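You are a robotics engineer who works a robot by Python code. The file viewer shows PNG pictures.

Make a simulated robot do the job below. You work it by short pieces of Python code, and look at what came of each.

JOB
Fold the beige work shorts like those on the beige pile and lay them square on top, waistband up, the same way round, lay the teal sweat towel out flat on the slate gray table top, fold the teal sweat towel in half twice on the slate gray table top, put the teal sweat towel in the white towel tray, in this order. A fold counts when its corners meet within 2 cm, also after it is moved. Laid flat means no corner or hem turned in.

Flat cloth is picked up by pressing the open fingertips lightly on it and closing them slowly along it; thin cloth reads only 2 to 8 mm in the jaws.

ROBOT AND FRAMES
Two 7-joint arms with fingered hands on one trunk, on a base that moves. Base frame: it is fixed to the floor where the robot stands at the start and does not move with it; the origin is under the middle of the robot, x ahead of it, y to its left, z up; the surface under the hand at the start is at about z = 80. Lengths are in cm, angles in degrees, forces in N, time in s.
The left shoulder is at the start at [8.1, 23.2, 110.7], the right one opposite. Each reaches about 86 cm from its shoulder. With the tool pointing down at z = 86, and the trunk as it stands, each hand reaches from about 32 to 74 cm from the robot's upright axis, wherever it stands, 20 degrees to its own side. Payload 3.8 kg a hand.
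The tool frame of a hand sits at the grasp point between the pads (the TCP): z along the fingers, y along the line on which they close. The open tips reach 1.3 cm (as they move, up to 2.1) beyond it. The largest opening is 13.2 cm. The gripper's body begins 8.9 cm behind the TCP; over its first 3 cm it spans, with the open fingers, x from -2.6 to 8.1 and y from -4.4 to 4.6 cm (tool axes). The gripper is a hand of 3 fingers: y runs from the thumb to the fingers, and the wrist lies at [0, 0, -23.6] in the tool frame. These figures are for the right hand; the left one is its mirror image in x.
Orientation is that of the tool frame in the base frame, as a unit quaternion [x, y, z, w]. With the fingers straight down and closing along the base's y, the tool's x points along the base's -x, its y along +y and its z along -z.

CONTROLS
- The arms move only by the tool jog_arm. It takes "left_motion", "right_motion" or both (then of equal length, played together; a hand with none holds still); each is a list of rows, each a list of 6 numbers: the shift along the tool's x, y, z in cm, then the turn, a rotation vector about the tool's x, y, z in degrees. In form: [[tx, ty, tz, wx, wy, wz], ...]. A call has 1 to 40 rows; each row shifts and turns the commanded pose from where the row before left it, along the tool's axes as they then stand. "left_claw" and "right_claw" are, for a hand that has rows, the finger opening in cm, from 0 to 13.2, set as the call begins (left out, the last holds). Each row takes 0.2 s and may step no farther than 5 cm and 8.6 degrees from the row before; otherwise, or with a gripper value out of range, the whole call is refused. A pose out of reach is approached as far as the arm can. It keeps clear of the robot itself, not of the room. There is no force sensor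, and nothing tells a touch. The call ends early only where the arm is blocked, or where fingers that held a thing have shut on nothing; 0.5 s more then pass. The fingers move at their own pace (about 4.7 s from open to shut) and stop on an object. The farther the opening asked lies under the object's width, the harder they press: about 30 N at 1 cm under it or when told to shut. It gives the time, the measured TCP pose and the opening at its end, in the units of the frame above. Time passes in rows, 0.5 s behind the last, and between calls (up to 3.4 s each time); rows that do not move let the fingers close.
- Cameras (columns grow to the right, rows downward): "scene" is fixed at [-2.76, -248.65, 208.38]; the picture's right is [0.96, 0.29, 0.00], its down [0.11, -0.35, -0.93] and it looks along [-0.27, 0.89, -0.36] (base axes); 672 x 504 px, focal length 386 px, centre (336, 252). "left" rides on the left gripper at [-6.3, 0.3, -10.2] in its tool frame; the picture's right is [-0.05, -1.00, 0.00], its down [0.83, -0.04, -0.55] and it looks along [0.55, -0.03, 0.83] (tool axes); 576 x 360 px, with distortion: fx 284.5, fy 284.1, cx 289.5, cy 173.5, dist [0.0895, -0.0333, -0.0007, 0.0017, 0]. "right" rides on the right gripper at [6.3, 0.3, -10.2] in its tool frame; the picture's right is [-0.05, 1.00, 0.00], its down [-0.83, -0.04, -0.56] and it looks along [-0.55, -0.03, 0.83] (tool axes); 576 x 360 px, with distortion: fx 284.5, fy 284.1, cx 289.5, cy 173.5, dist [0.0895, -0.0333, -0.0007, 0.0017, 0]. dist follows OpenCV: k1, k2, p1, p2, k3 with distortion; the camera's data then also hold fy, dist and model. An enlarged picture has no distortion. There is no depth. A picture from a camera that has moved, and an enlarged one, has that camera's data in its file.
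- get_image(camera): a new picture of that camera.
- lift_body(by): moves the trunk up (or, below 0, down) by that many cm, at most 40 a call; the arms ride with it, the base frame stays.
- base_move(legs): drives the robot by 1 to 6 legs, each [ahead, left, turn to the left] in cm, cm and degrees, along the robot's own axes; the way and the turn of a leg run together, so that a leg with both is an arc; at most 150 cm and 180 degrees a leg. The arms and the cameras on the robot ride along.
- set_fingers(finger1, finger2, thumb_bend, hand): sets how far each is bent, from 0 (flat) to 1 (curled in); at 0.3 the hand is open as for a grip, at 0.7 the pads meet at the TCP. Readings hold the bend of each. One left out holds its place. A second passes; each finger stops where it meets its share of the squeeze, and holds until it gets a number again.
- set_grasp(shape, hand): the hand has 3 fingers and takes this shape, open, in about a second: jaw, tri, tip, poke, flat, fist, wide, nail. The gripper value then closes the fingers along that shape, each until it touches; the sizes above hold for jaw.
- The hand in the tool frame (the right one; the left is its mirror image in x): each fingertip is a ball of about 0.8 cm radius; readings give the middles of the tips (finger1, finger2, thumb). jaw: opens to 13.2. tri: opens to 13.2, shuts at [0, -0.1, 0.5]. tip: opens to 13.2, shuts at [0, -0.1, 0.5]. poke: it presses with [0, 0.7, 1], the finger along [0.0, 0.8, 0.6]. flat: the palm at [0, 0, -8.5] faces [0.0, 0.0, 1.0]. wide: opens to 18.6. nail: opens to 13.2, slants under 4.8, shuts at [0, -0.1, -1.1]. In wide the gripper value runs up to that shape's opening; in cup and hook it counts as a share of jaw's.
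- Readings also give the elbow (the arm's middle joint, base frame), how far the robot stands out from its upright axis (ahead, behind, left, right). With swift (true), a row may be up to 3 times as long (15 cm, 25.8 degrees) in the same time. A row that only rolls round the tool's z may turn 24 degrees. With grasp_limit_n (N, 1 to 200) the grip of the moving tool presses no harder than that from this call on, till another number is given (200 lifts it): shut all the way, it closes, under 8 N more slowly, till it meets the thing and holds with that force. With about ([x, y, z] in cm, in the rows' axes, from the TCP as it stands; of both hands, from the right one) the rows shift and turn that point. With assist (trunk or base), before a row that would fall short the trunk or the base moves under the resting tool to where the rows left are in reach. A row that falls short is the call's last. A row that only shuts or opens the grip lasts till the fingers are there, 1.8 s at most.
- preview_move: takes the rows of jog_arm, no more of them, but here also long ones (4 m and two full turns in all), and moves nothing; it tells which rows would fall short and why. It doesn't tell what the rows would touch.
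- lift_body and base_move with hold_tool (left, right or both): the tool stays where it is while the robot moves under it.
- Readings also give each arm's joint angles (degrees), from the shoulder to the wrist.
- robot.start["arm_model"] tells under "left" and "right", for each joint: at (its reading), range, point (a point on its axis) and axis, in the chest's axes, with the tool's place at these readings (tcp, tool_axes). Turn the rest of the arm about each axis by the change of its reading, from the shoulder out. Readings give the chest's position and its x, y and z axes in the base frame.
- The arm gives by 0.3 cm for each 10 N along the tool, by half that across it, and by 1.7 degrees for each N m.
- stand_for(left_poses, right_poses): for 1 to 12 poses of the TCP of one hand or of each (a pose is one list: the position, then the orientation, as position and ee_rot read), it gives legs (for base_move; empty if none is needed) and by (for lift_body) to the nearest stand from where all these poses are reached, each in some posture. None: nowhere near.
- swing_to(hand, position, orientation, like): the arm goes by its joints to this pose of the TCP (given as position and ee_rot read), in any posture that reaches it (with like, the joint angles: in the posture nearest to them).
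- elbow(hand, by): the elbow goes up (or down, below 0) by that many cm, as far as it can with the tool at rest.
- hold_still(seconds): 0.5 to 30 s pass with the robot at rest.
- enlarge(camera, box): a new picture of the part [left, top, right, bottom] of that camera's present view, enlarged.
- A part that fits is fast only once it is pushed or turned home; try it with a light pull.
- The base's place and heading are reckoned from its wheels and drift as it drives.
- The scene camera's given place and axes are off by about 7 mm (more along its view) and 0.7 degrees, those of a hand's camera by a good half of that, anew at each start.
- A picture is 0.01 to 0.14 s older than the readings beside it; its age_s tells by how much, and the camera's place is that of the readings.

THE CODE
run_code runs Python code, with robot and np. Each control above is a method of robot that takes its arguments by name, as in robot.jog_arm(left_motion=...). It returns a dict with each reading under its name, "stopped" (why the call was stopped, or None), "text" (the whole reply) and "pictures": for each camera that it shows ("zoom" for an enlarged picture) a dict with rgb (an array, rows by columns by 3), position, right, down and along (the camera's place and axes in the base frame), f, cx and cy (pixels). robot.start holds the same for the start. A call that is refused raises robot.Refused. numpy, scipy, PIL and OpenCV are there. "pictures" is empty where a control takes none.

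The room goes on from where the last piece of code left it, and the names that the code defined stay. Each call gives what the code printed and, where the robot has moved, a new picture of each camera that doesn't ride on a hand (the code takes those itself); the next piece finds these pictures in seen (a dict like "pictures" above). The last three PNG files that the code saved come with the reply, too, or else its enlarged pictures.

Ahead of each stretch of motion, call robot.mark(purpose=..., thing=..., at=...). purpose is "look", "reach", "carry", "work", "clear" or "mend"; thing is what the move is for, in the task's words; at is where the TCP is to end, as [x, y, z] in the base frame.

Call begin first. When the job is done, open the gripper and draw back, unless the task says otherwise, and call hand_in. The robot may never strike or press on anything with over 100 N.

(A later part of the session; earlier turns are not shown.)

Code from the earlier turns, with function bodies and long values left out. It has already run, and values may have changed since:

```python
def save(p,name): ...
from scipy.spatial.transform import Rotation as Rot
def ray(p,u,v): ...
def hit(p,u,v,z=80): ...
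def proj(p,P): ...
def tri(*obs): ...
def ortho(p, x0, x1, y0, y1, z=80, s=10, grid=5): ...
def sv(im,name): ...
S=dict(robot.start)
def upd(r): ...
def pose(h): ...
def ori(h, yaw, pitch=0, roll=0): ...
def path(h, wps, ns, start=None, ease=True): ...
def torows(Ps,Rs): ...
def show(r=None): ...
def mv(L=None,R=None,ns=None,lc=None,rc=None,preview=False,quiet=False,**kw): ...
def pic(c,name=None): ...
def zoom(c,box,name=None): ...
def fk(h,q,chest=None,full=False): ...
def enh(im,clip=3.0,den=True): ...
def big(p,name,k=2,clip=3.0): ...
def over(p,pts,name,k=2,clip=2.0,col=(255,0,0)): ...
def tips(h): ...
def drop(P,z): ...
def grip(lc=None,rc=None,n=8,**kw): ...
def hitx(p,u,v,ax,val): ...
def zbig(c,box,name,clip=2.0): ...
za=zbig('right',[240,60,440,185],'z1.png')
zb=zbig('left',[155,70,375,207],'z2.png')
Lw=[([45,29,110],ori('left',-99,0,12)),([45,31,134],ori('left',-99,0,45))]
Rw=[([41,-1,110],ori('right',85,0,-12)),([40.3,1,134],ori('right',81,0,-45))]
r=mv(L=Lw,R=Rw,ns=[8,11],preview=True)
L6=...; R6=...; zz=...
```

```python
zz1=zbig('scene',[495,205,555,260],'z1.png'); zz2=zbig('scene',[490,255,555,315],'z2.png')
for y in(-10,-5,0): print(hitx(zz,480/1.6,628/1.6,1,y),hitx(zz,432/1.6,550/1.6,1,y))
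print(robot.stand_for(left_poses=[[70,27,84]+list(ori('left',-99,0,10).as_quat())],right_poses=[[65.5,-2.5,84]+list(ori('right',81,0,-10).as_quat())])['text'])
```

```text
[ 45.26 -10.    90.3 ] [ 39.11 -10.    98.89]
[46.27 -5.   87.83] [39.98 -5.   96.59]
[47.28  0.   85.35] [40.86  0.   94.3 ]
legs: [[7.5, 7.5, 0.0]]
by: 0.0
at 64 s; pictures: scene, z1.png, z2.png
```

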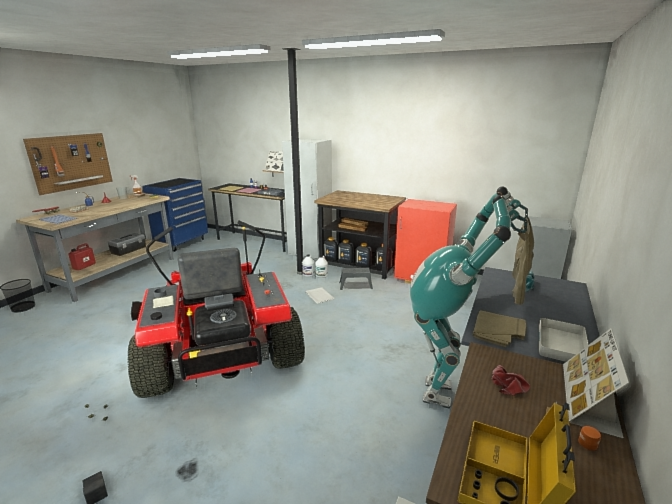

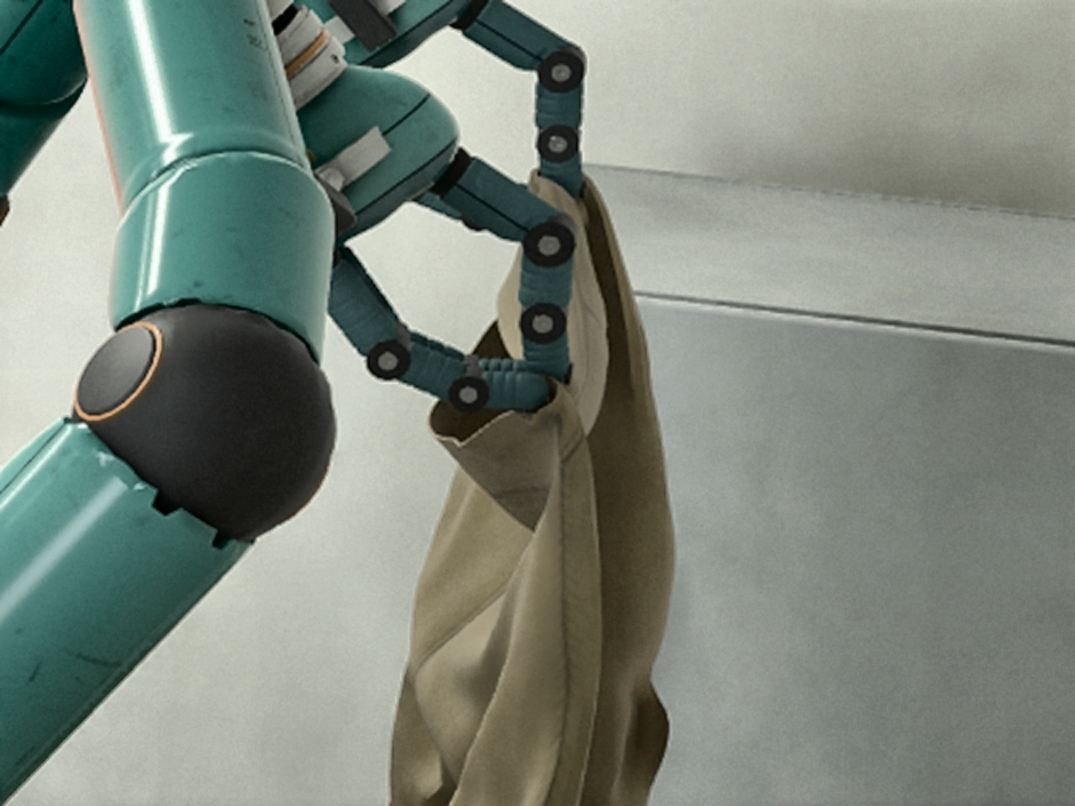

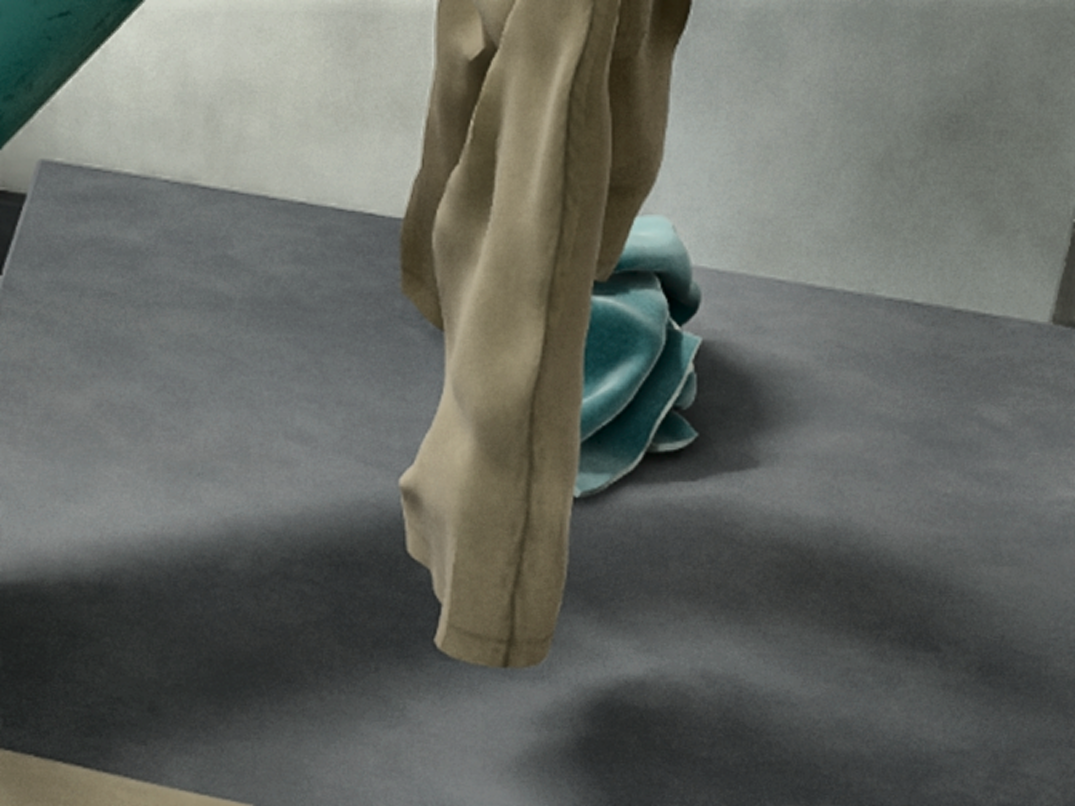

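```python
TH=-8.8
U=np.array([np.cos(np.radians(TH)),np.sin(np.radians(TH)),0]); V=np.array([-U[1],U[0],0]); Z=np.array([0,0,1.])
def T(u,v,z): return u*U+v*V+z*Z
def uv(P): P=np.asarray(P); return np.stack([P@U,P@V,P[...,2]],-1)
robot.mark(purpose='work',thing='spread the beige work shorts',at=list(T(38,7,85)))
upd(robot.base_move(legs=[[-28,4,0]])); show()
print(uv(pose('left')[0]),uv(pose('right')[0]))
Lw=[(T(13,37.2,112),ori('left',-99,0,22)),(T(22,37.2,92),ori('left',-99,0,10)),(T(38,37.2,85),ori('left',-99,0,10))]
Rw=[(T(13,6.8,112),ori('right',81,0,-22)),(T(22,6.8,92),ori('right',81,0,-10)),(T(38,6.8,85),ori('right',81,0,-10))]
r=mv(L=Lw,R=Rw,ns=[10,10,10],preview=True)
```

```text
left [ 16.87  34.98 133.98] y [-0.7   0.11 -0.71] z [ 0.7 -0.1 -0.7] w 0.13 j [154.2, 91.4, -61.1, 96.2, -78.8, 106.3, 34.9] tips [[-1.15, 0.34, 0.64], [1.16, 0.22, 0.31], [0.07, -1.4, 0.36]]
right [ 12.37   5.14 134.  ] y [-0.7   0.11 -0.71] z [ 0.7  -0.11 -0.71] w 0.0 j [169.4, 40.0, -70.0, 83.3, 97.3, -115.0, -93.6] tips [[1.18, -0.05, 0.52], [-1.13, 0.17, 0.4], [-0.01, -1.12, 0.31]]
t 66.5 stopped None base [-27.92, 3.99, -0.0] chest [-24.24, 4.01, 108.81]
[ 11.32  37.15 133.98] [ 11.44   6.97 134.  ]
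left_motion 30 max step 2.64 turn 2.32
right_motion 30 max step 2.65 turn 2.31
every row is in reach
left fingertips at the last pose, as now bent (base frame): [[43.2, 32.2, 84.4], [42.8, 29.8, 84.6], [44.6, 30.7, 85.0]]
right fingertips at the last pose, as now bent (base frame): [[38.5, -0.3, 84.5], [38.6, 2.1, 84.6], [39.6, 0.7, 84.9]]
at 66 s; pictures: scene
```

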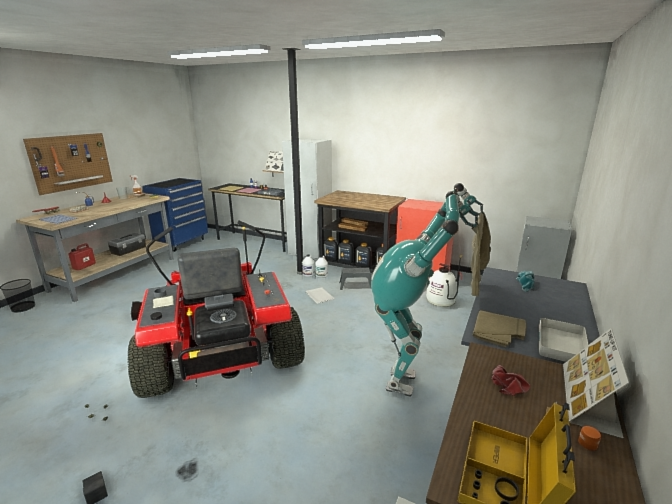

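```python
Lw=[(T(9.5,37.2,114),ori('left',-99,0,25)),(T(20,37.2,93),ori('left',-99,0,10)),(T(38,37.2,85),ori('left',-99,0,10))]
Rw=[(T(9.5,6.8,114),ori('right',81,0,-25)),(T(20,6.8,93),ori('right',81,0,-10)),(T(38,6.8,85),ori('right',81,0,-10))]
r=mv(L=Lw,R=Rw,ns=[10,10,10],preview=True)
if 'every row is in reach' in r['text']:
    mv(L=Lw,R=Rw,ns=[10,10,10])
    zz=zbig('scene',[440,250,580,355],'z.png')
```

```text
left_motion 30 max step 2.65 turn 2.02
right_motion 30 max step 2.65 turn 2.01
every row is in reach
left fingertips at the last pose, as now bent (base frame): [[43.2, 32.2, 84.4], [42.8, 29.8, 84.6], [44.6, 30.7, 85.0]]
right fingertips at the last pose, as now bent (base frame): [[38.5, -0.3, 84.5], [38.6, 2.1, 84.6], [39.6, 0.7, 84.9]]
left [43.14 30.91 84.98] y [-0.97  0.16 -0.18] z [ 0.17 -0.03 -0.98] w 0.13 j [110.5, 51.0, -86.1, 48.6, -81.1, 73.5, 12.1] tips [[-1.21, 0.37, 0.65], [1.22, 0.29, 0.51], [-0.01, -1.32, 0.28]]
right [38.51  0.92 84.98] y [-0.97  0.15 -0.17] z [ 0.17 -0.02 -0.98] w 0.0 j [115.9, 29.7, -84.3, 54.3, 89.3, -78.7, -120.6] tips [[1.18, -0.05, 0.52], [-1.13, 0.17, 0.4], [-0.01, -1.12, 0.31]]
t 76.4 stopped None base [-27.94, 3.99, -0.0] chest [-24.3, 3.99, 108.84]
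at 76 s; pictures: scene, z.png
```

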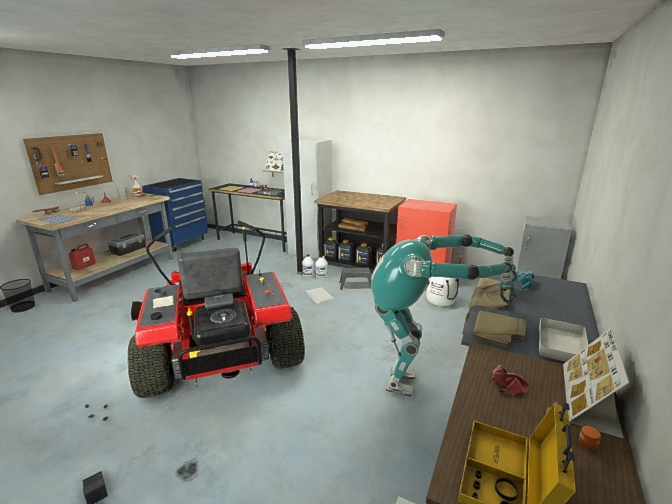

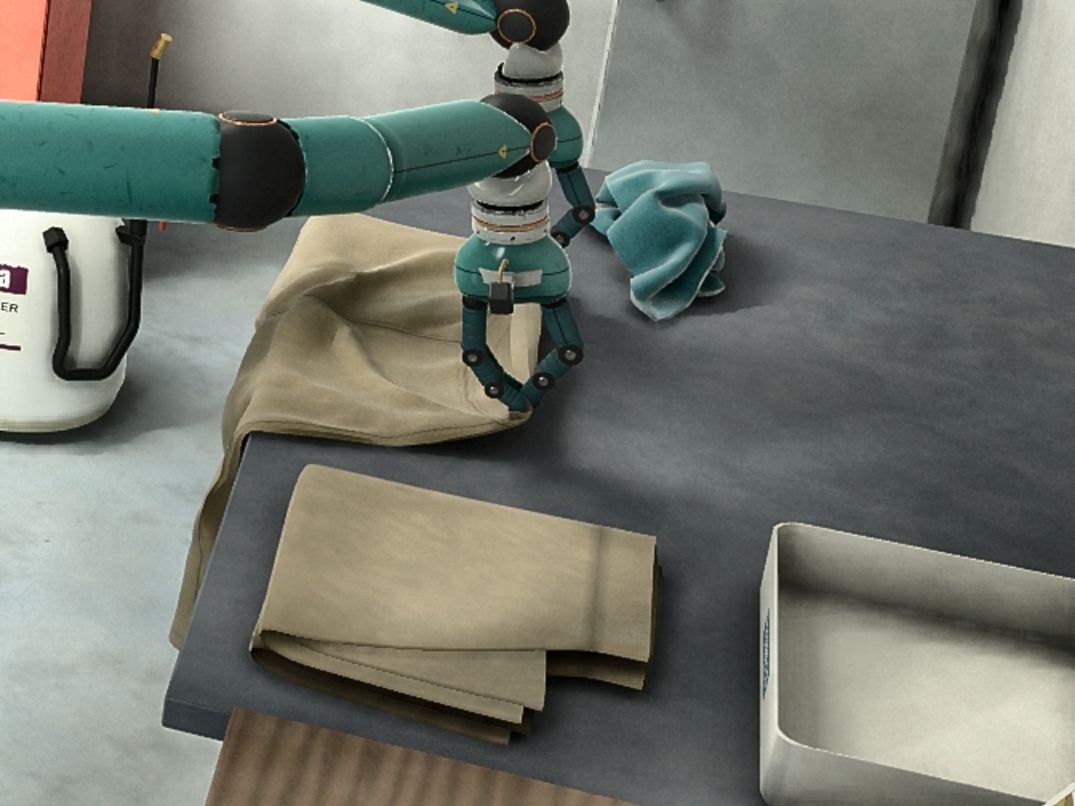

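```python
robot.mark(purpose='work',thing='spread the beige work shorts',at=list(T(66,4.5,85)))
upd(robot.base_move(legs=[[27.5,-6.5,0]])); show()
print(uv(pose('left')[0]),uv(pose('right')[0]))
zz=zbig('scene',[450,250,580,350],'z.png')
R6=pic('right'); L6=pic('left')
over(R6,[],'r.png'); over(L6,[],'l.png')
```

```text
left [70.24 24.45 85.05] y [-0.97  0.16 -0.18] z [ 0.18 -0.03 -0.98] w 0.13 j [110.5, 51.1, -86.1, 48.8, -81.2, 73.5, 12.3] tips [[-1.21, 0.37, 0.65], [1.22, 0.29, 0.51], [-0.01, -1.32, 0.28]]
right [65.51 -5.54 85.07] y [-0.97  0.15 -0.18] z [ 0.18 -0.03 -0.98] w 0.0 j [116.0, 29.9, -84.3, 54.7, 89.2, -78.7, -120.4] tips [[1.18, -0.05, 0.52], [-1.13, 0.17, 0.4], [-0.01, -1.12, 0.31]]
t 86.3 stopped None base [-1.09, -2.52, -0.0] chest [2.73, -2.29, 108.84]
[65.67 34.91 85.05] [65.59  4.55 85.07]
at 86 s; pictures: scene, z.png, r.png, l.png
```

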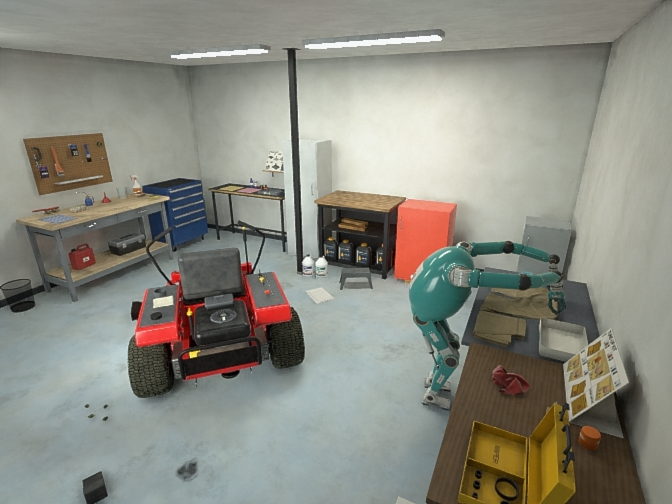

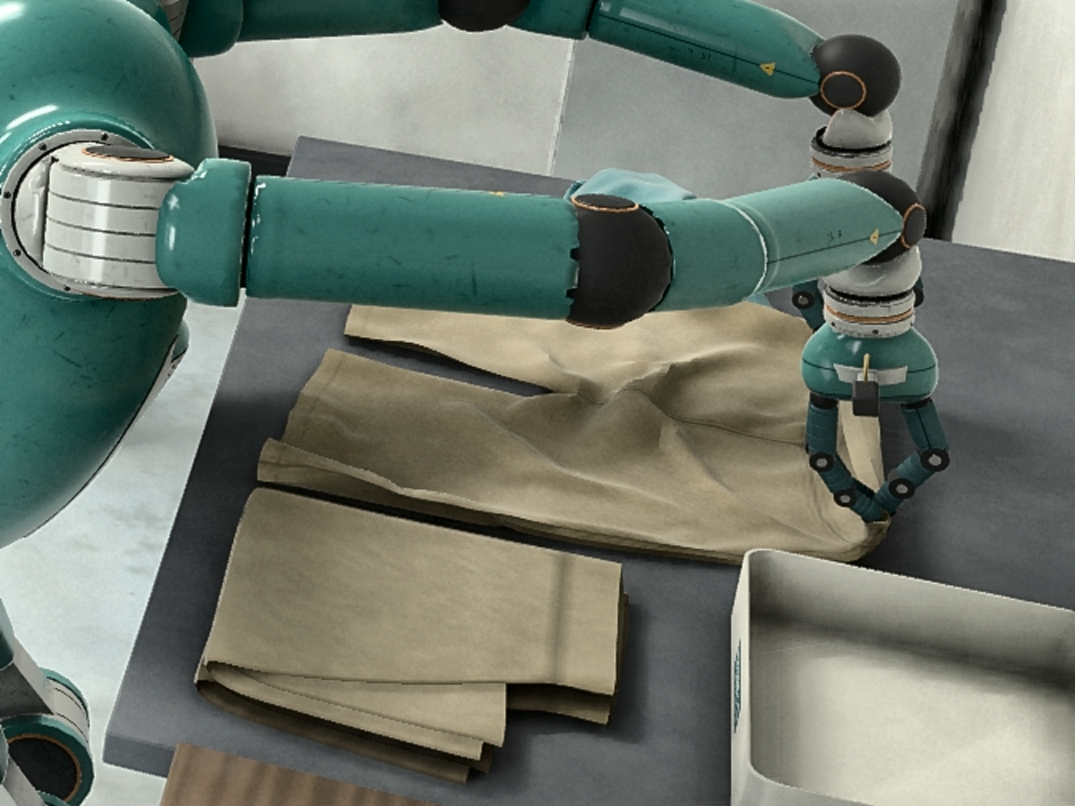

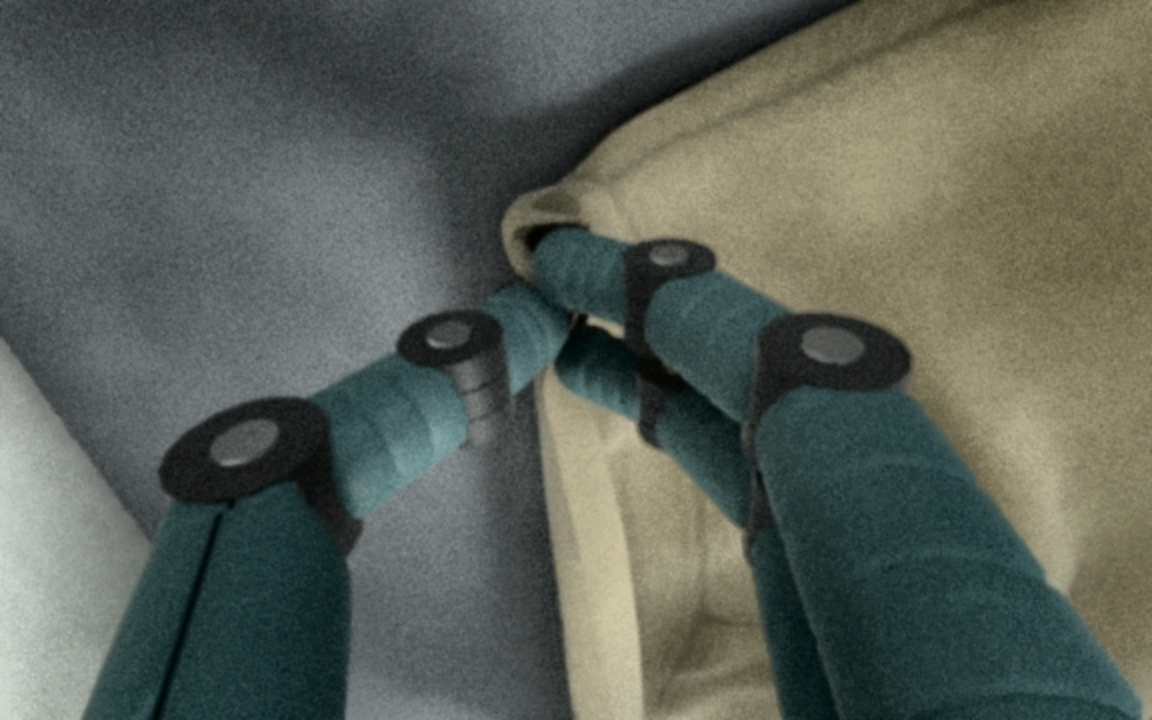

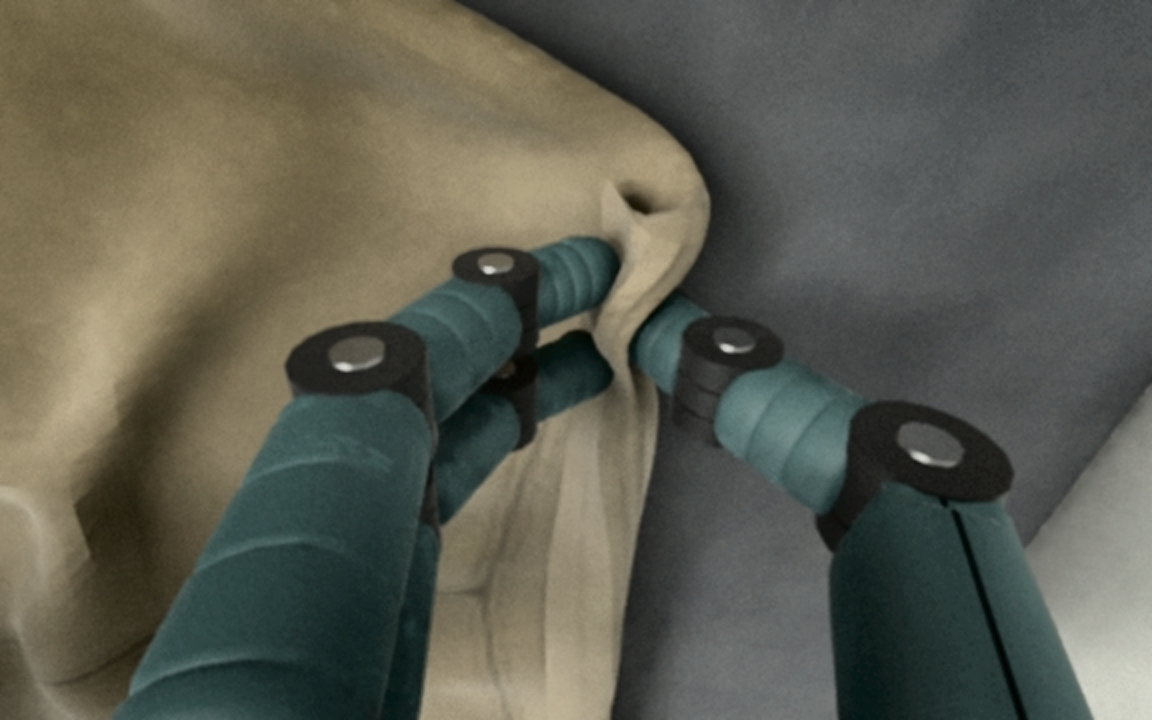

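```python
robot.mark(purpose='clear',thing='beige work shorts',at=list(T(62,4.5,100)))
Lw=[(T(67.5,34.9,84),ori('left',-99,0,12)),(T(70,34.9,85),ori('left',-99,0,16)),(T(69,34.9,92),ori('left',-99,0,14))]
Rw=[(T(67.5,4.5,84),ori('right',81,0,-12)),(T(70,4.5,85),ori('right',81,0,-16)),(T(69,4.5,92),ori('right',81,0,-14))]
mv(L=Lw,R=Rw,ns=[7,5,5],lc=5,rc=5)
R6=pic('right'); L6=pic('left')
over(R6,[],'r.png'); over(L6,[],'l.png');zz=zbig('scene',[450,250,580,350],'z.png')
```

```text
left [73.59 23.84 91.98] y [-0.96  0.16 -0.24] z [ 0.24 -0.04 -0.97] w 5.02 j [116.4, 46.1, -84.1, 35.9, -80.8, 77.6, 5.9] tips [[-1.2, 3.34, 0.5], [1.23, 3.44, 0.47], [-0.04, -3.39, 0.35]]
right [68.88 -6.13 92.01] y [-0.96  0.15 -0.24] z [ 0.24 -0.03 -0.97] w 5.09 j [121.0, 27.8, -80.7, 44.7, 87.9, -82.9, -127.4] tips [[1.23, 3.26, 0.46], [-1.23, 3.29, 0.49], [0.01, -3.43, 0.41]]
t 90.1 stopped None base [-1.07, -2.53, -0.0] chest [2.78, -2.31, 108.85]
at 90 s; pictures: scene, r.png, l.png, z.png
```

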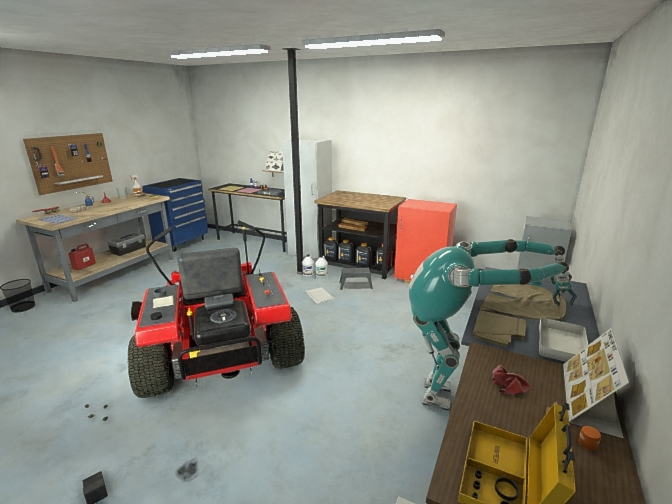

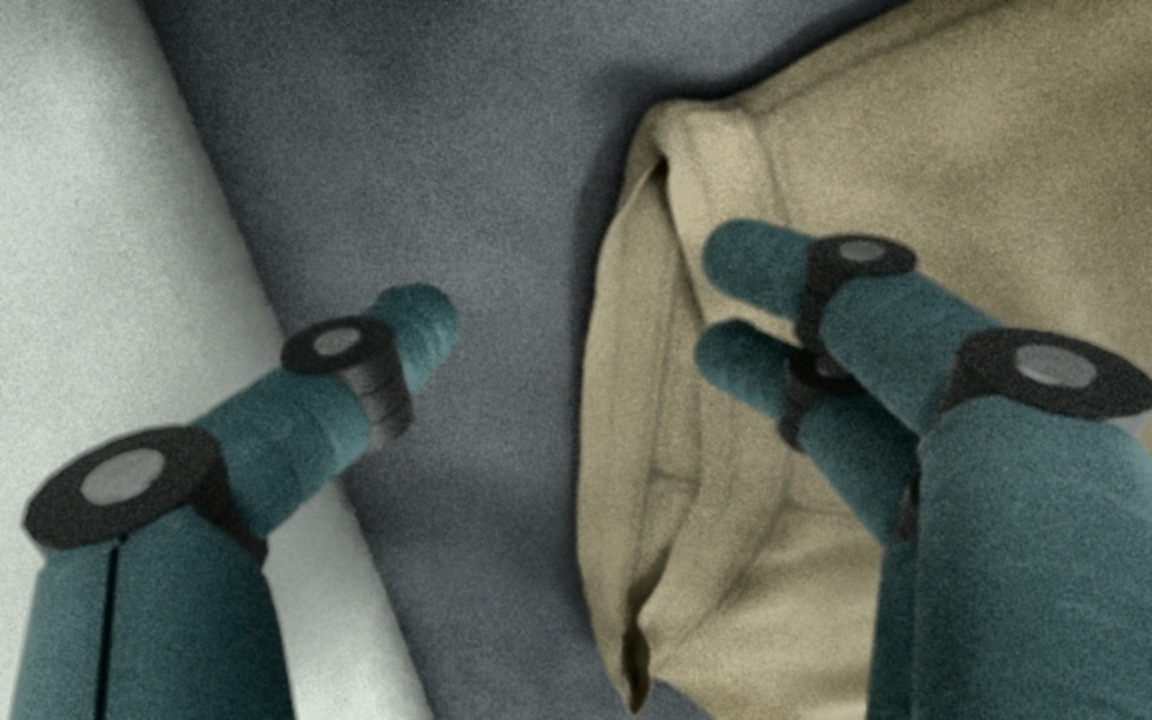

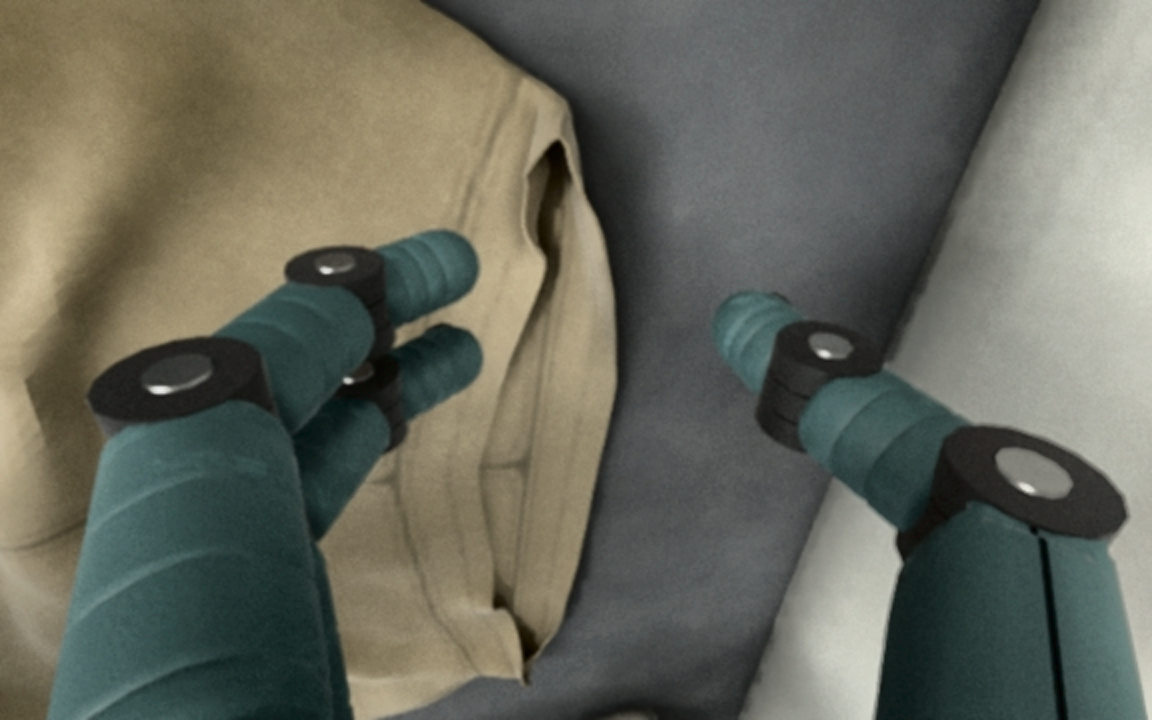

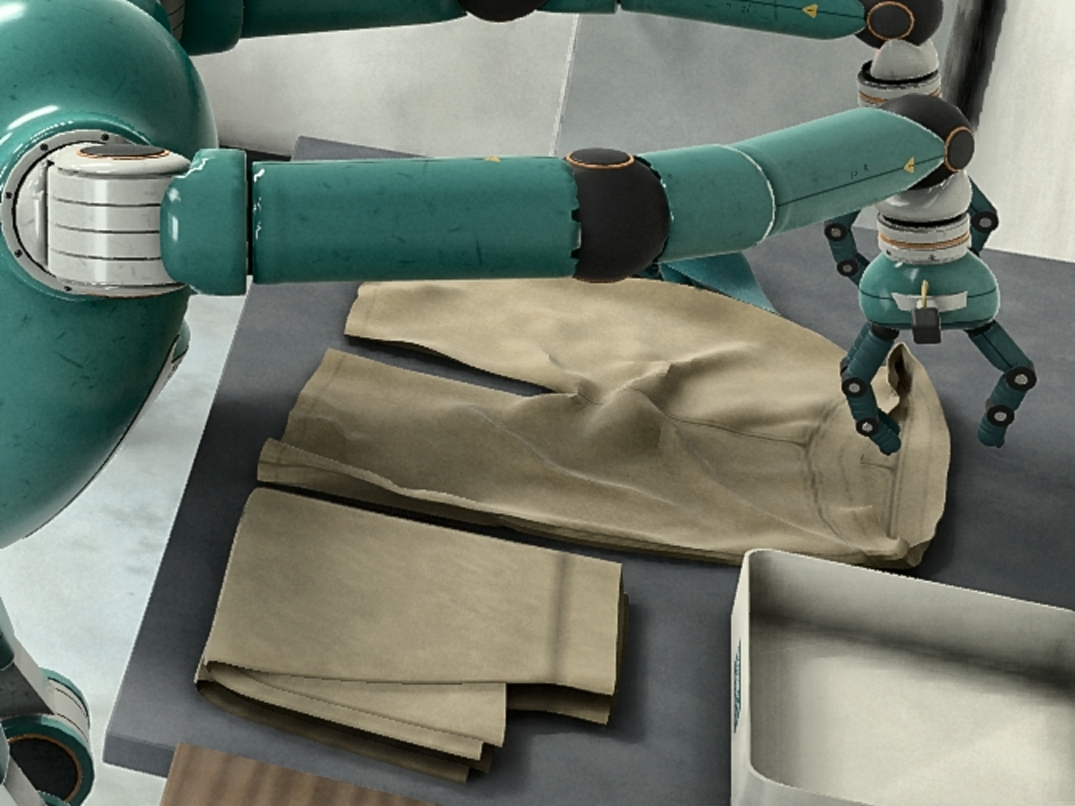

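```python
robot.mark(purpose='look',thing='beige work shorts',at=list(T(46,0,112)))
Lw=[(T(46,42,112),ori('left',-99,-8,0))]
Rw=[(T(46,-2,112),ori('right',81,-8,0))]
r=mv(L=Lw,R=Rw,ns=[14],preview=True)
if 'every row is in reach' in r['text']:
    mv(L=Lw,R=Rw,ns=[14],lc=13.2,rc=13.2)
    R7=pic('right'); L7=pic('left')
    over(R7,[],'r.png'); over(L7,[],'l.png')
```

```text
left_motion 14 max step 2.96 turn 1.16
right_motion 14 max step 2.94 turn 1.15
every row is in reach
left fingertips at the last pose, as now bent (base frame): [[48.8, 36.1, 111.8], [48.3, 33.8, 111.4], [55.2, 33.9, 111.7]]
right fingertips at the last pose, as now bent (base frame): [[41.7, -9.6, 111.6], [42.1, -7.3, 111.3], [48.5, -9.5, 111.6]]
left [ 51.9   34.4  112.06] y [-0.99  0.15  0.  ] z [ 0.02  0.14 -0.99] w 13.06 j [140.5, 79.7, -89.1, 78.5, -75.4, 111.7, 19.5] tips [[-1.28, 7.36, 0.53], [1.15, 7.45, 0.53], [-0.05, -7.52, 0.4]]
right [ 45.19  -8.94 111.97] y [-0.99  0.15 -0.  ] z [-0.02 -0.14 -0.99] w 13.15 j [147.2, 48.9, -85.2, 84.8, 121.9, -106.8, -102.3] tips [[1.23, 7.44, 0.51], [-1.18, 7.4, 0.57], [0.04, -7.49, 0.39]]
t 93.4 stopped None base [-1.07, -2.53, -0.0] chest [2.78, -2.29, 108.9]
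at 93 s; pictures: scene, r.png, l.png
```

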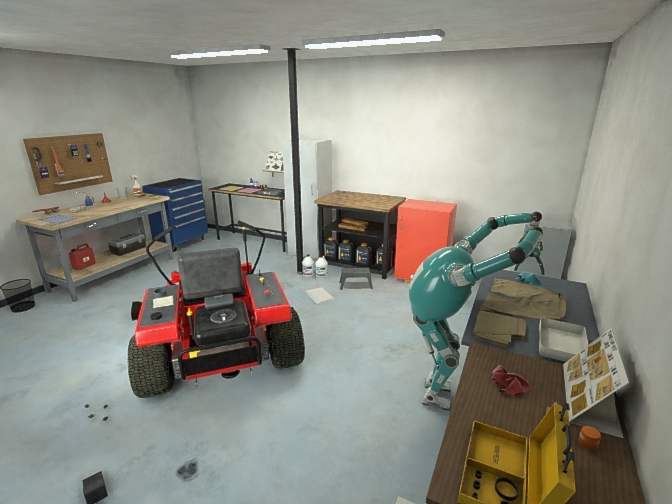

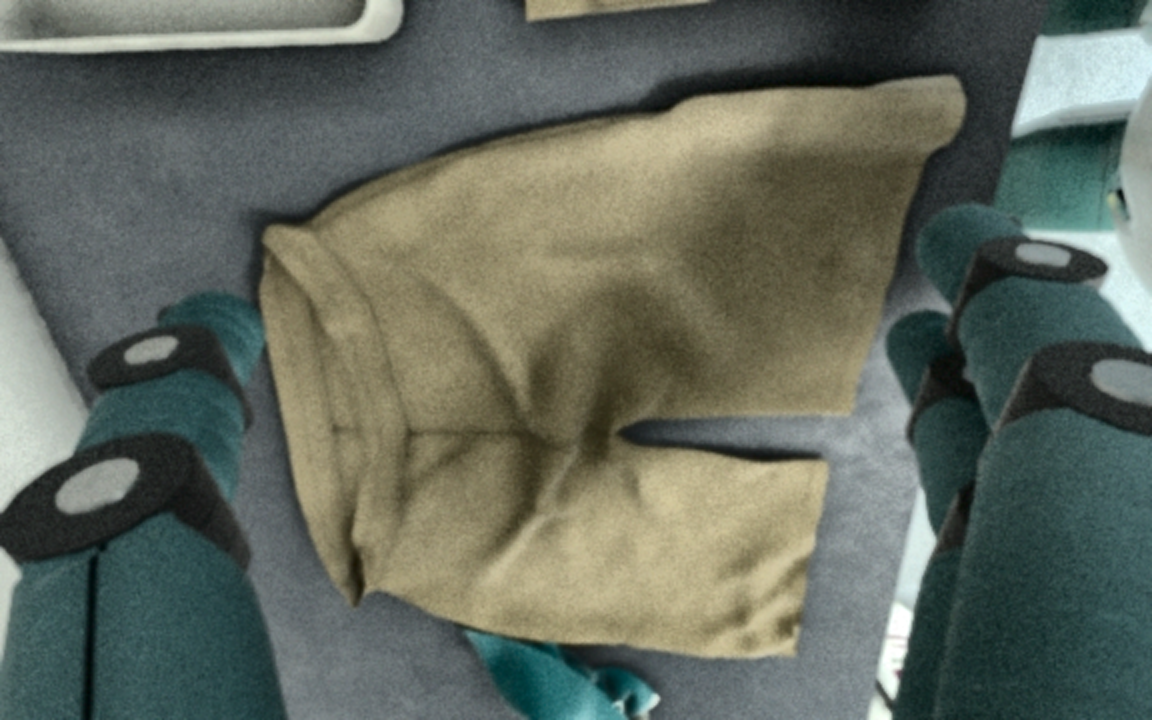

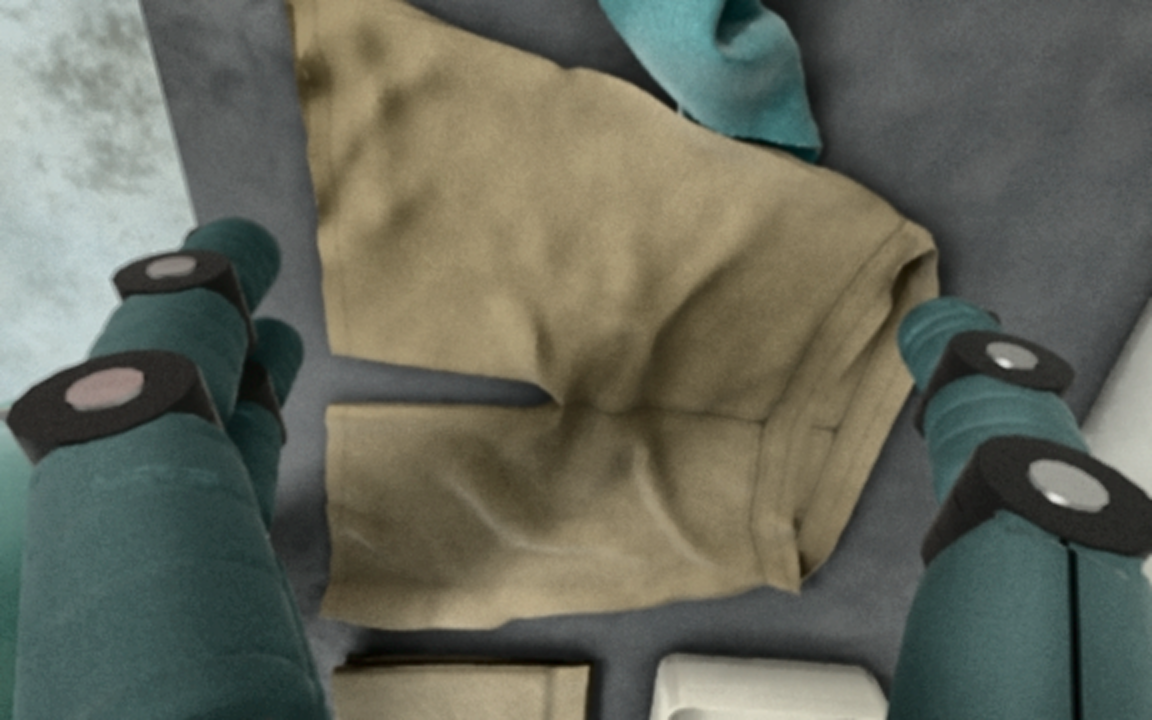

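```python
def tv(p):
    q=dict(p); M=np.array([U,V,Z])
    for k in('position','right','down','along'): q[k]=M@np.asarray(p[k])
    return q
def top(p,u0,u1,v0,v1,z=81,s=12,clip=1.5): return enh(ortho(tv(p),u0,u1,v0,v1,z=z,s=s),clip,False)
sv(top(R7,12,76,-20,56),'o1.png'); sv(top(L7,12,76,-20,56),'o2.png')
zz=zbig('scene',[470,268,580,340],'z.png')
for n,a,b in [('wR',(265,230),(799,592)),('wL',(357,604),(931,243)),('hemRi',(850,414),(328,406)),('hemLi',(828,462),(330,354)),('crotch',(618,432),(555,402)),('seam top',(410,433),(765,422)),('seam bot',(333,430),(838,431)),('hemRo',(955,77),(323,612)),('pile',(528,20),(589,666))]:
    P,e=tri((R7,a[0]/2,a[1]/2),(L7,b[0]/2,b[1]/2)); print(n,uv(P),e)
print(uv(hit(R7,795/2,655/2,81)))
print('pile',[uv(np.array(p)) for p in([47.5,-16.9,83.3],[45,-35.7,83],[36.7,-44.5,82.8],[35.3,-46.1,82.4],[21.9,-13.8,84],[17.3,-39.9,83.2])])
```

```text
wR [69.35  2.27 82.44] [0.4, 0.4]
wL [69.71 37.31 84.45] [0.42, 0.42]
hemRi [25.73 20.01 81.46] [0.64, 0.64]
hemLi [26.66 24.96 81.37] [0.47, 0.47]
crotch [44.81 21.38 81.25] [0.55, 0.55]
seam top [62.85 20.62 81.44] [0.51, 0.51]
seam bot [69.3  20.03 81.32] [0.4, 0.4]
hemRo [22.54 -4.8  80.99] [0.26, 0.26]
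pile [49.63 -9.68 82.5 ] [0.54, 0.54]
[26.55 50.02 81.  ]
pile [array([49.53, -9.43, 83.3 ]), array([ 49.93, -28.4 ,  83.  ]), array([ 43.08, -38.36,  82.8 ]), array([ 41.94, -40.16,  82.4 ]), array([ 23.75, -10.29,  84.  ]), array([ 23.2 , -36.78,  83.2 ])]
at 93 s; pictures: o1.png, o2.png, z.png
```

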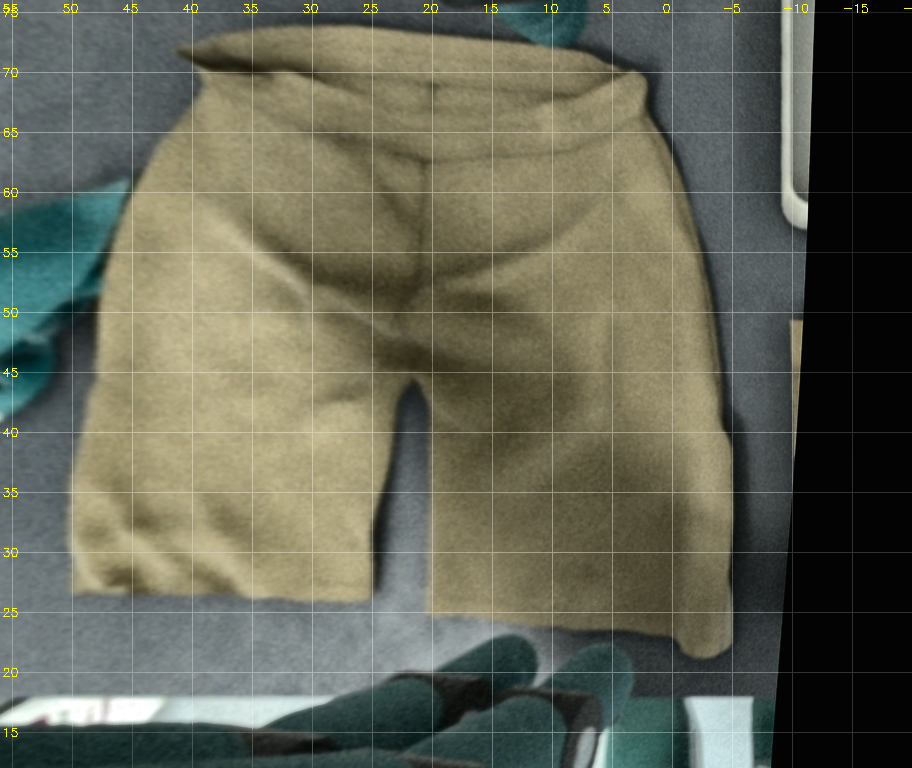

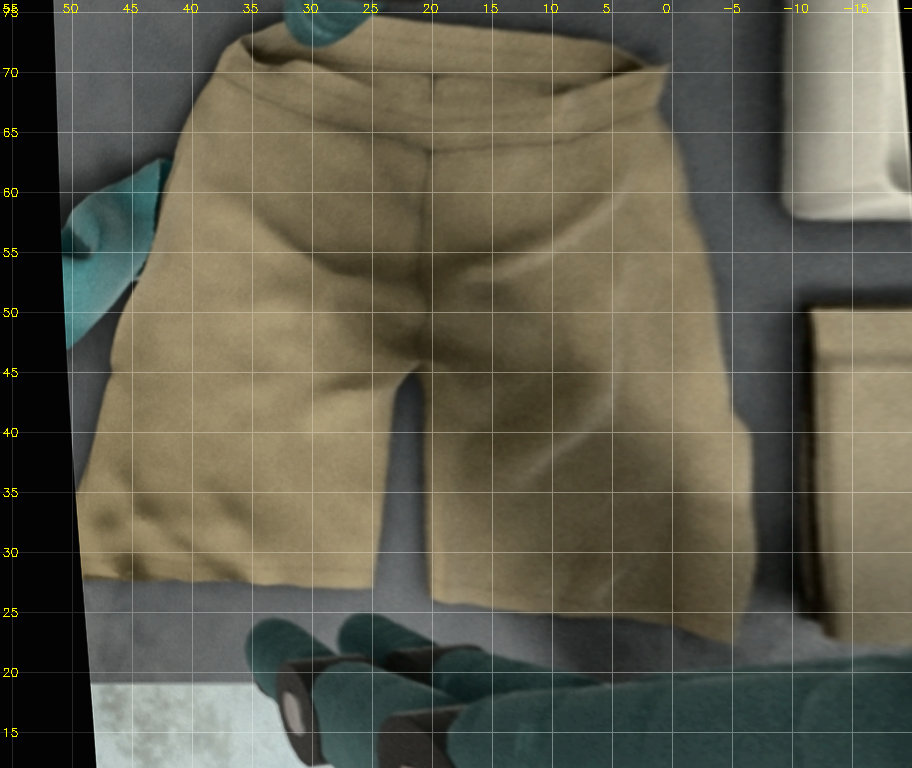

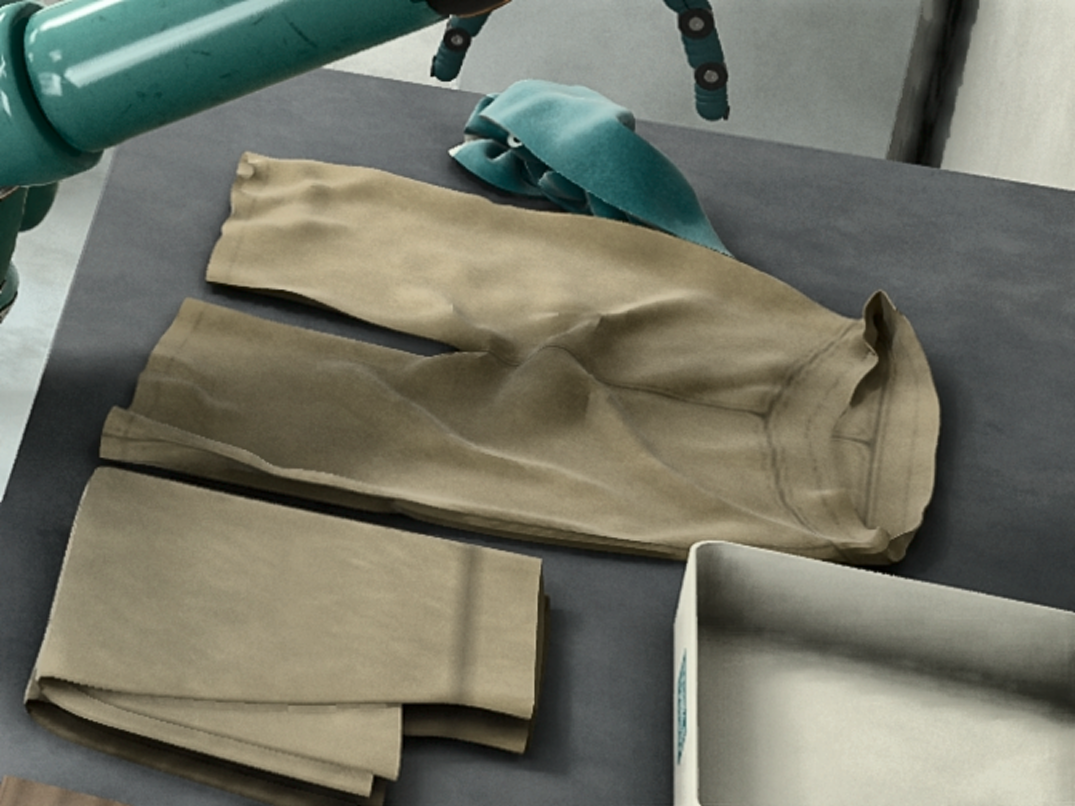

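```python
def base(): return np.array(S['robot x, y, heading'],float)
def asif(stand,wps):
    b=base(); Q=Rot.from_euler('z',b[2]-stand[2],degrees=True)
    return [(Q.apply(np.array(p)-np.array([stand[0],stand[1],0]))+np.array([b[0],b[1],0]),Q*R) for p,R in wps]
def test(stand,L=None,R=None,n0=14,n=3,ret=False):
    k=len(L if L is not None else R)
    ns=[n0]+[n]*(k-1)
    a={}
    if L is not None: a['left_motion']=torows(*path('left',asif(stand,L),ns))
    if R is not None: a['right_motion']=torows(*path('right',asif(stand,R),ns))
    t=robot.preview_move(**a)['text']
    t=[l[:230] for l in t.split('\n') if 'fingertips' not in l]
    print(stand,t)
def arcpt(A,B,th,k=1.0):
    A=np.array(A,float);B=np.array(B,float); c=(A+B)/2; r=np.linalg.norm((A-B)[:2])/2
    return c+(A-c)*np.cos(np.radians(th))+Z*r*k*np.sin(np.radians(th))
WA,WB=T(68.5,35.5,81.7),T(68,4.5,83.5); HA,HB=T(29,47.5,81.6),T(25.5,-2.8,83)
def Lp(th): return (arcpt(WA,WB,th),ori('left',171,-(10+25*np.sin(np.radians(th)))))
def Rp(th): return (arcpt(HA,HB,th),ori('right',-9,0))
for st in [(-2,45,-20),(-2,38,-20),(0,35,-20),(-3,30,-15)]:
    test(st,L=[Lp(t) for t in(0,30,60,90,120)]); test(st,R=[Rp(t) for t in(0,30,60,90,120)])
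print(robot.stand_for(left_poses=[list(p)+list(R.as_quat()) for p,R in [Lp(t) for t in(0,45,90,135,180)]],right_poses=[list(p)+list(R.as_quat()) for p,R in [Rp(t) for t in(0,45,90,135,180)]])['text'])
```

```text
(-2, 45, -20) ['left hand would fall short: row 11, 12, 13, 14, 20, 21, 22, 23, 24, 25, 26 (row 11: the arm is stretched; short by 3.1 cm and 4.0 degrees; no clear posture reaches the last pose from here; it does with the base 30.0 cm ahead and 0']
(-2, 45, -20) ['every row is in reach']
(-2, 38, -20) ['left hand would fall short: row 13, 14, 22, 23, 24, 25, 26 (row 13: the arm is stretched; short by 1.8 cm and 4.0 degrees; no clear posture reaches the last pose from here; it does with the base 20.0 cm ahead and 0.0 to the left; ']
(-2, 38, -20) ['every row is in reach']
(0, 35, -20) ['left hand would fall short: row 25, 26 (row 25: the arm is stretched; short by 2.4 cm and 1.0 degrees; no clear posture reaches the last pose from here; it does with the base 7.1 cm ahead and -7.1 to the left; it does with the too']
(0, 35, -20) ['every row is in reach']
(-3, 30, -15) ['left hand would fall short: row 13, 14, 24, 25, 26 (row 13: the arm is stretched; short by 1.0 cm and 3.0 degrees; no clear posture reaches the last pose from here; it does with the base 7.1 cm ahead and -7.1 to the left; it does ']
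(-3, 30, -15) ['every row is in reach']
legs: None
by: None
at 93 s; pictures: scene
```

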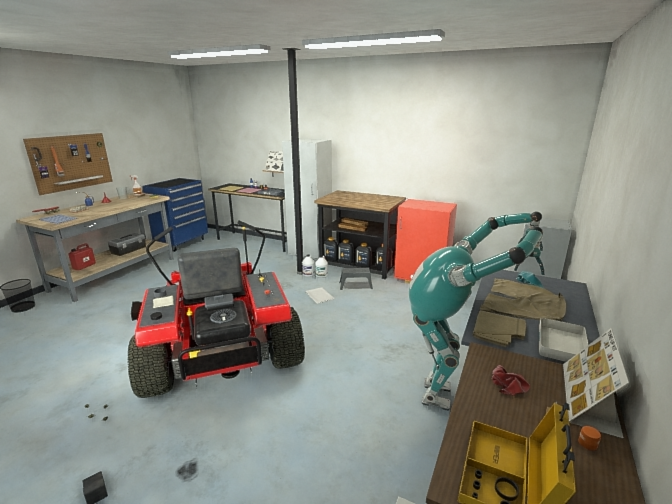

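```python
def Lp(th): return (arcpt(WA,WB,th),ori('left',171,-(8+25*np.sin(np.radians(th))+12*th/180),15*th/180))
print(Lp(180)[1].as_matrix()[:,2])
def test(stand,L=None,R=None,n0=14,n=3):
    k=len(L if L is not None else R)
    ns=[n0]+[n]*(k-1); a={}
    if L is not None: a['left_motion']=torows(*path('left',asif(stand,L),ns))
    if R is not None: a['right_motion']=torows(*path('right',asif(stand,R),ns))
    t=robot.preview_move(**a)['text']
    t=[l[:150] for l in t.split('\n') if 'fingertips' not in l]
    print(stand,'L' if L is not None else '','R' if R is not None else '',t)
ths=(0,30,60,90,120,150,180)
for st in [(2,30,-20),(2,22,-15),(2,18,-9),(2,12,-9),(2,25,-9),(0,15,0),(2,8,0)]:
    test(st,L=[Lp(t) for t in ths],n0=20); test(st,R=[Rp(t) for t in ths],n0=20)
```

```text
[ 0.29 -0.31 -0.91]
(2, 30, -20) L  ['left hand would fall short: row 37, 38 (row 37: the arm is stretched; short by 2.5 cm and 3.0 degrees; no clear posture reaches the last pose from her']
(2, 30, -20)  R ['every row is in reach']
(2, 22, -15) L  ['every row is in reach']
(2, 22, -15)  R ['right hand would fall short: row 35, 36, 37, 38 (row 35: joint 4, 6 at its end (1 is at the shoulder); short by 2.2 cm and 0.0 degrees; another postur']
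(2, 18, -9) L  ['left hand would fall short: row 34, 35 (row 34: the arm would meet the other arm; short by 2.8 cm and 3.0 degrees; another posture of the arm reaches ']
(2, 18, -9)  R ['right hand would fall short: row 34, 35, 36, 37, 38 (row 34: joint 4 at its end (1 is at the shoulder); short by 2.0 cm and 0.0 degrees; the last pose']
(2, 12, -9) L  ['every row is in reach']
(2, 12, -9)  R ['right hand would fall short: row 17, 18, 19, 20, 21, 22, 35, 36, 37, 38 (row 17: joint 2 at its end (1 is at the shoulder); short by 0.5 cm and 1.0 de']
(2, 25, -9) L  ['left hand would fall short: row 30, 31, 32, 33, 34, 35 (row 30: the arm would meet the other arm; short by 0.8 cm and 0.0 degrees; no clear posture re']
(2, 25, -9)  R ['right hand would fall short: row 34, 35, 36, 37, 38 (row 34: joint 4 at its end (1 is at the shoulder); short by 2.9 cm and 0.0 degrees; the last pose']
(0, 15, 0) L  ['left hand would fall short: row 19, 20, 31, 32, 33, 34, 35 (row 19: the arm is stretched; short by 0.6 cm and 2.0 degrees; no clear posture reaches th']
(0, 15, 0)  R ['right hand would fall short: row 34, 35, 36, 37, 38 (row 34: joint 4 at its end (1 is at the shoulder); short by 3.3 cm and 0.0 degrees; the last pose']
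(2, 8, 0) L  ['left hand would fall short: row 34, 35 (row 34: the arm would meet the other arm; short by 1.4 cm and 1.0 degrees; another posture of the arm reaches ']
(2, 8, 0)  R ['right hand would fall short: row 17, 18, 19, 20, 21, 22, 34, 35, 36, 37, 38 (row 17: joint 2 at its end (1 is at the shoulder); short by 1.0 cm and 2.']
at 93 s; pictures: scene
```

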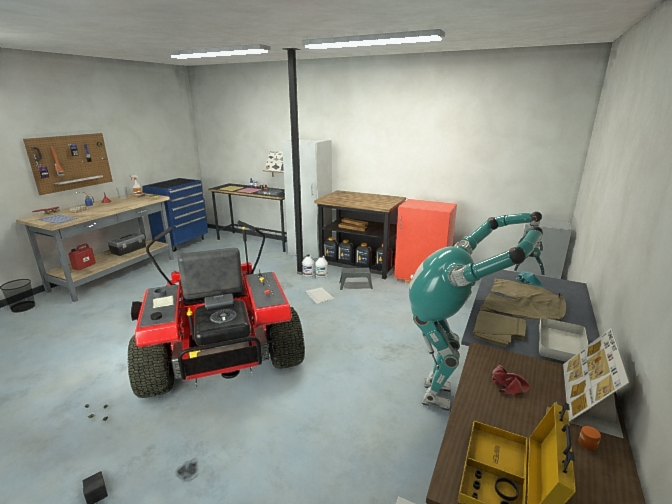

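```python
def Rp(th): return (arcpt(HA,HB,th),ori('right',-9,0,25*(th/180)**2))
def Lp(th): return (arcpt(WA,WB,th),ori('left',171,-(8+22*np.sin(np.radians(th))+14*th/180),18*th/180))
for st in [(2,26,-20),(2,24,-18),(1,24,-20),(3,27,-22),(0,22,-20)]:
    test(st,L=[Lp(t) for t in ths],R=[Rp(t) for t in ths],n0=20)
zz=zbig('scene',[390,250,500,420],'z.png')
```

```text
(2, 26, -20) L R ['right hand would fall short: row 21, 22, 23, 24 (row 21: the arm would meet the other arm; short by 1.8 cm and 0.0 degrees; another posture of the arm']
(2, 24, -18) L R ['left hand would fall short: row 20 (row 20: the arm would meet the other arm; short by 0.7 cm and 3.0 degrees; another posture of the arm reaches the ', 'right hand would fall short: row 22, 23, 24, 25 (row 22: the arm would meet the other arm; short by 4.9 cm and 0.0 degrees; another posture of the arm']
(1, 24, -20) L R ['left hand would fall short: row 19 (row 19: the arm would meet the other arm; short by 0.6 cm and 2.0 degrees; another posture of the arm reaches the ', 'right hand would fall short: row 22, 23, 24, 25, 26 (row 22: the arm would meet the other arm; short by 4.8 cm and 0.0 degrees; another posture of the']
(3, 27, -22) L R ['right hand would fall short: row 21, 22, 23 (row 21: the arm would meet the other arm; short by 1.9 cm and 0.0 degrees; another posture of the arm rea']
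(0, 22, -20) L R ['left hand would fall short: row 17, 20 (row 17: the arm would meet the other arm; short by 0.5 cm and 1.0 degrees; another posture of the arm reaches ', 'right hand would fall short: row 21, 22, 23, 24, 25, 26, 27 (row 21: the arm would meet the other arm; short by 1.7 cm and 0.0 degrees; another postur']
at 93 s; pictures: scene, z.png
```

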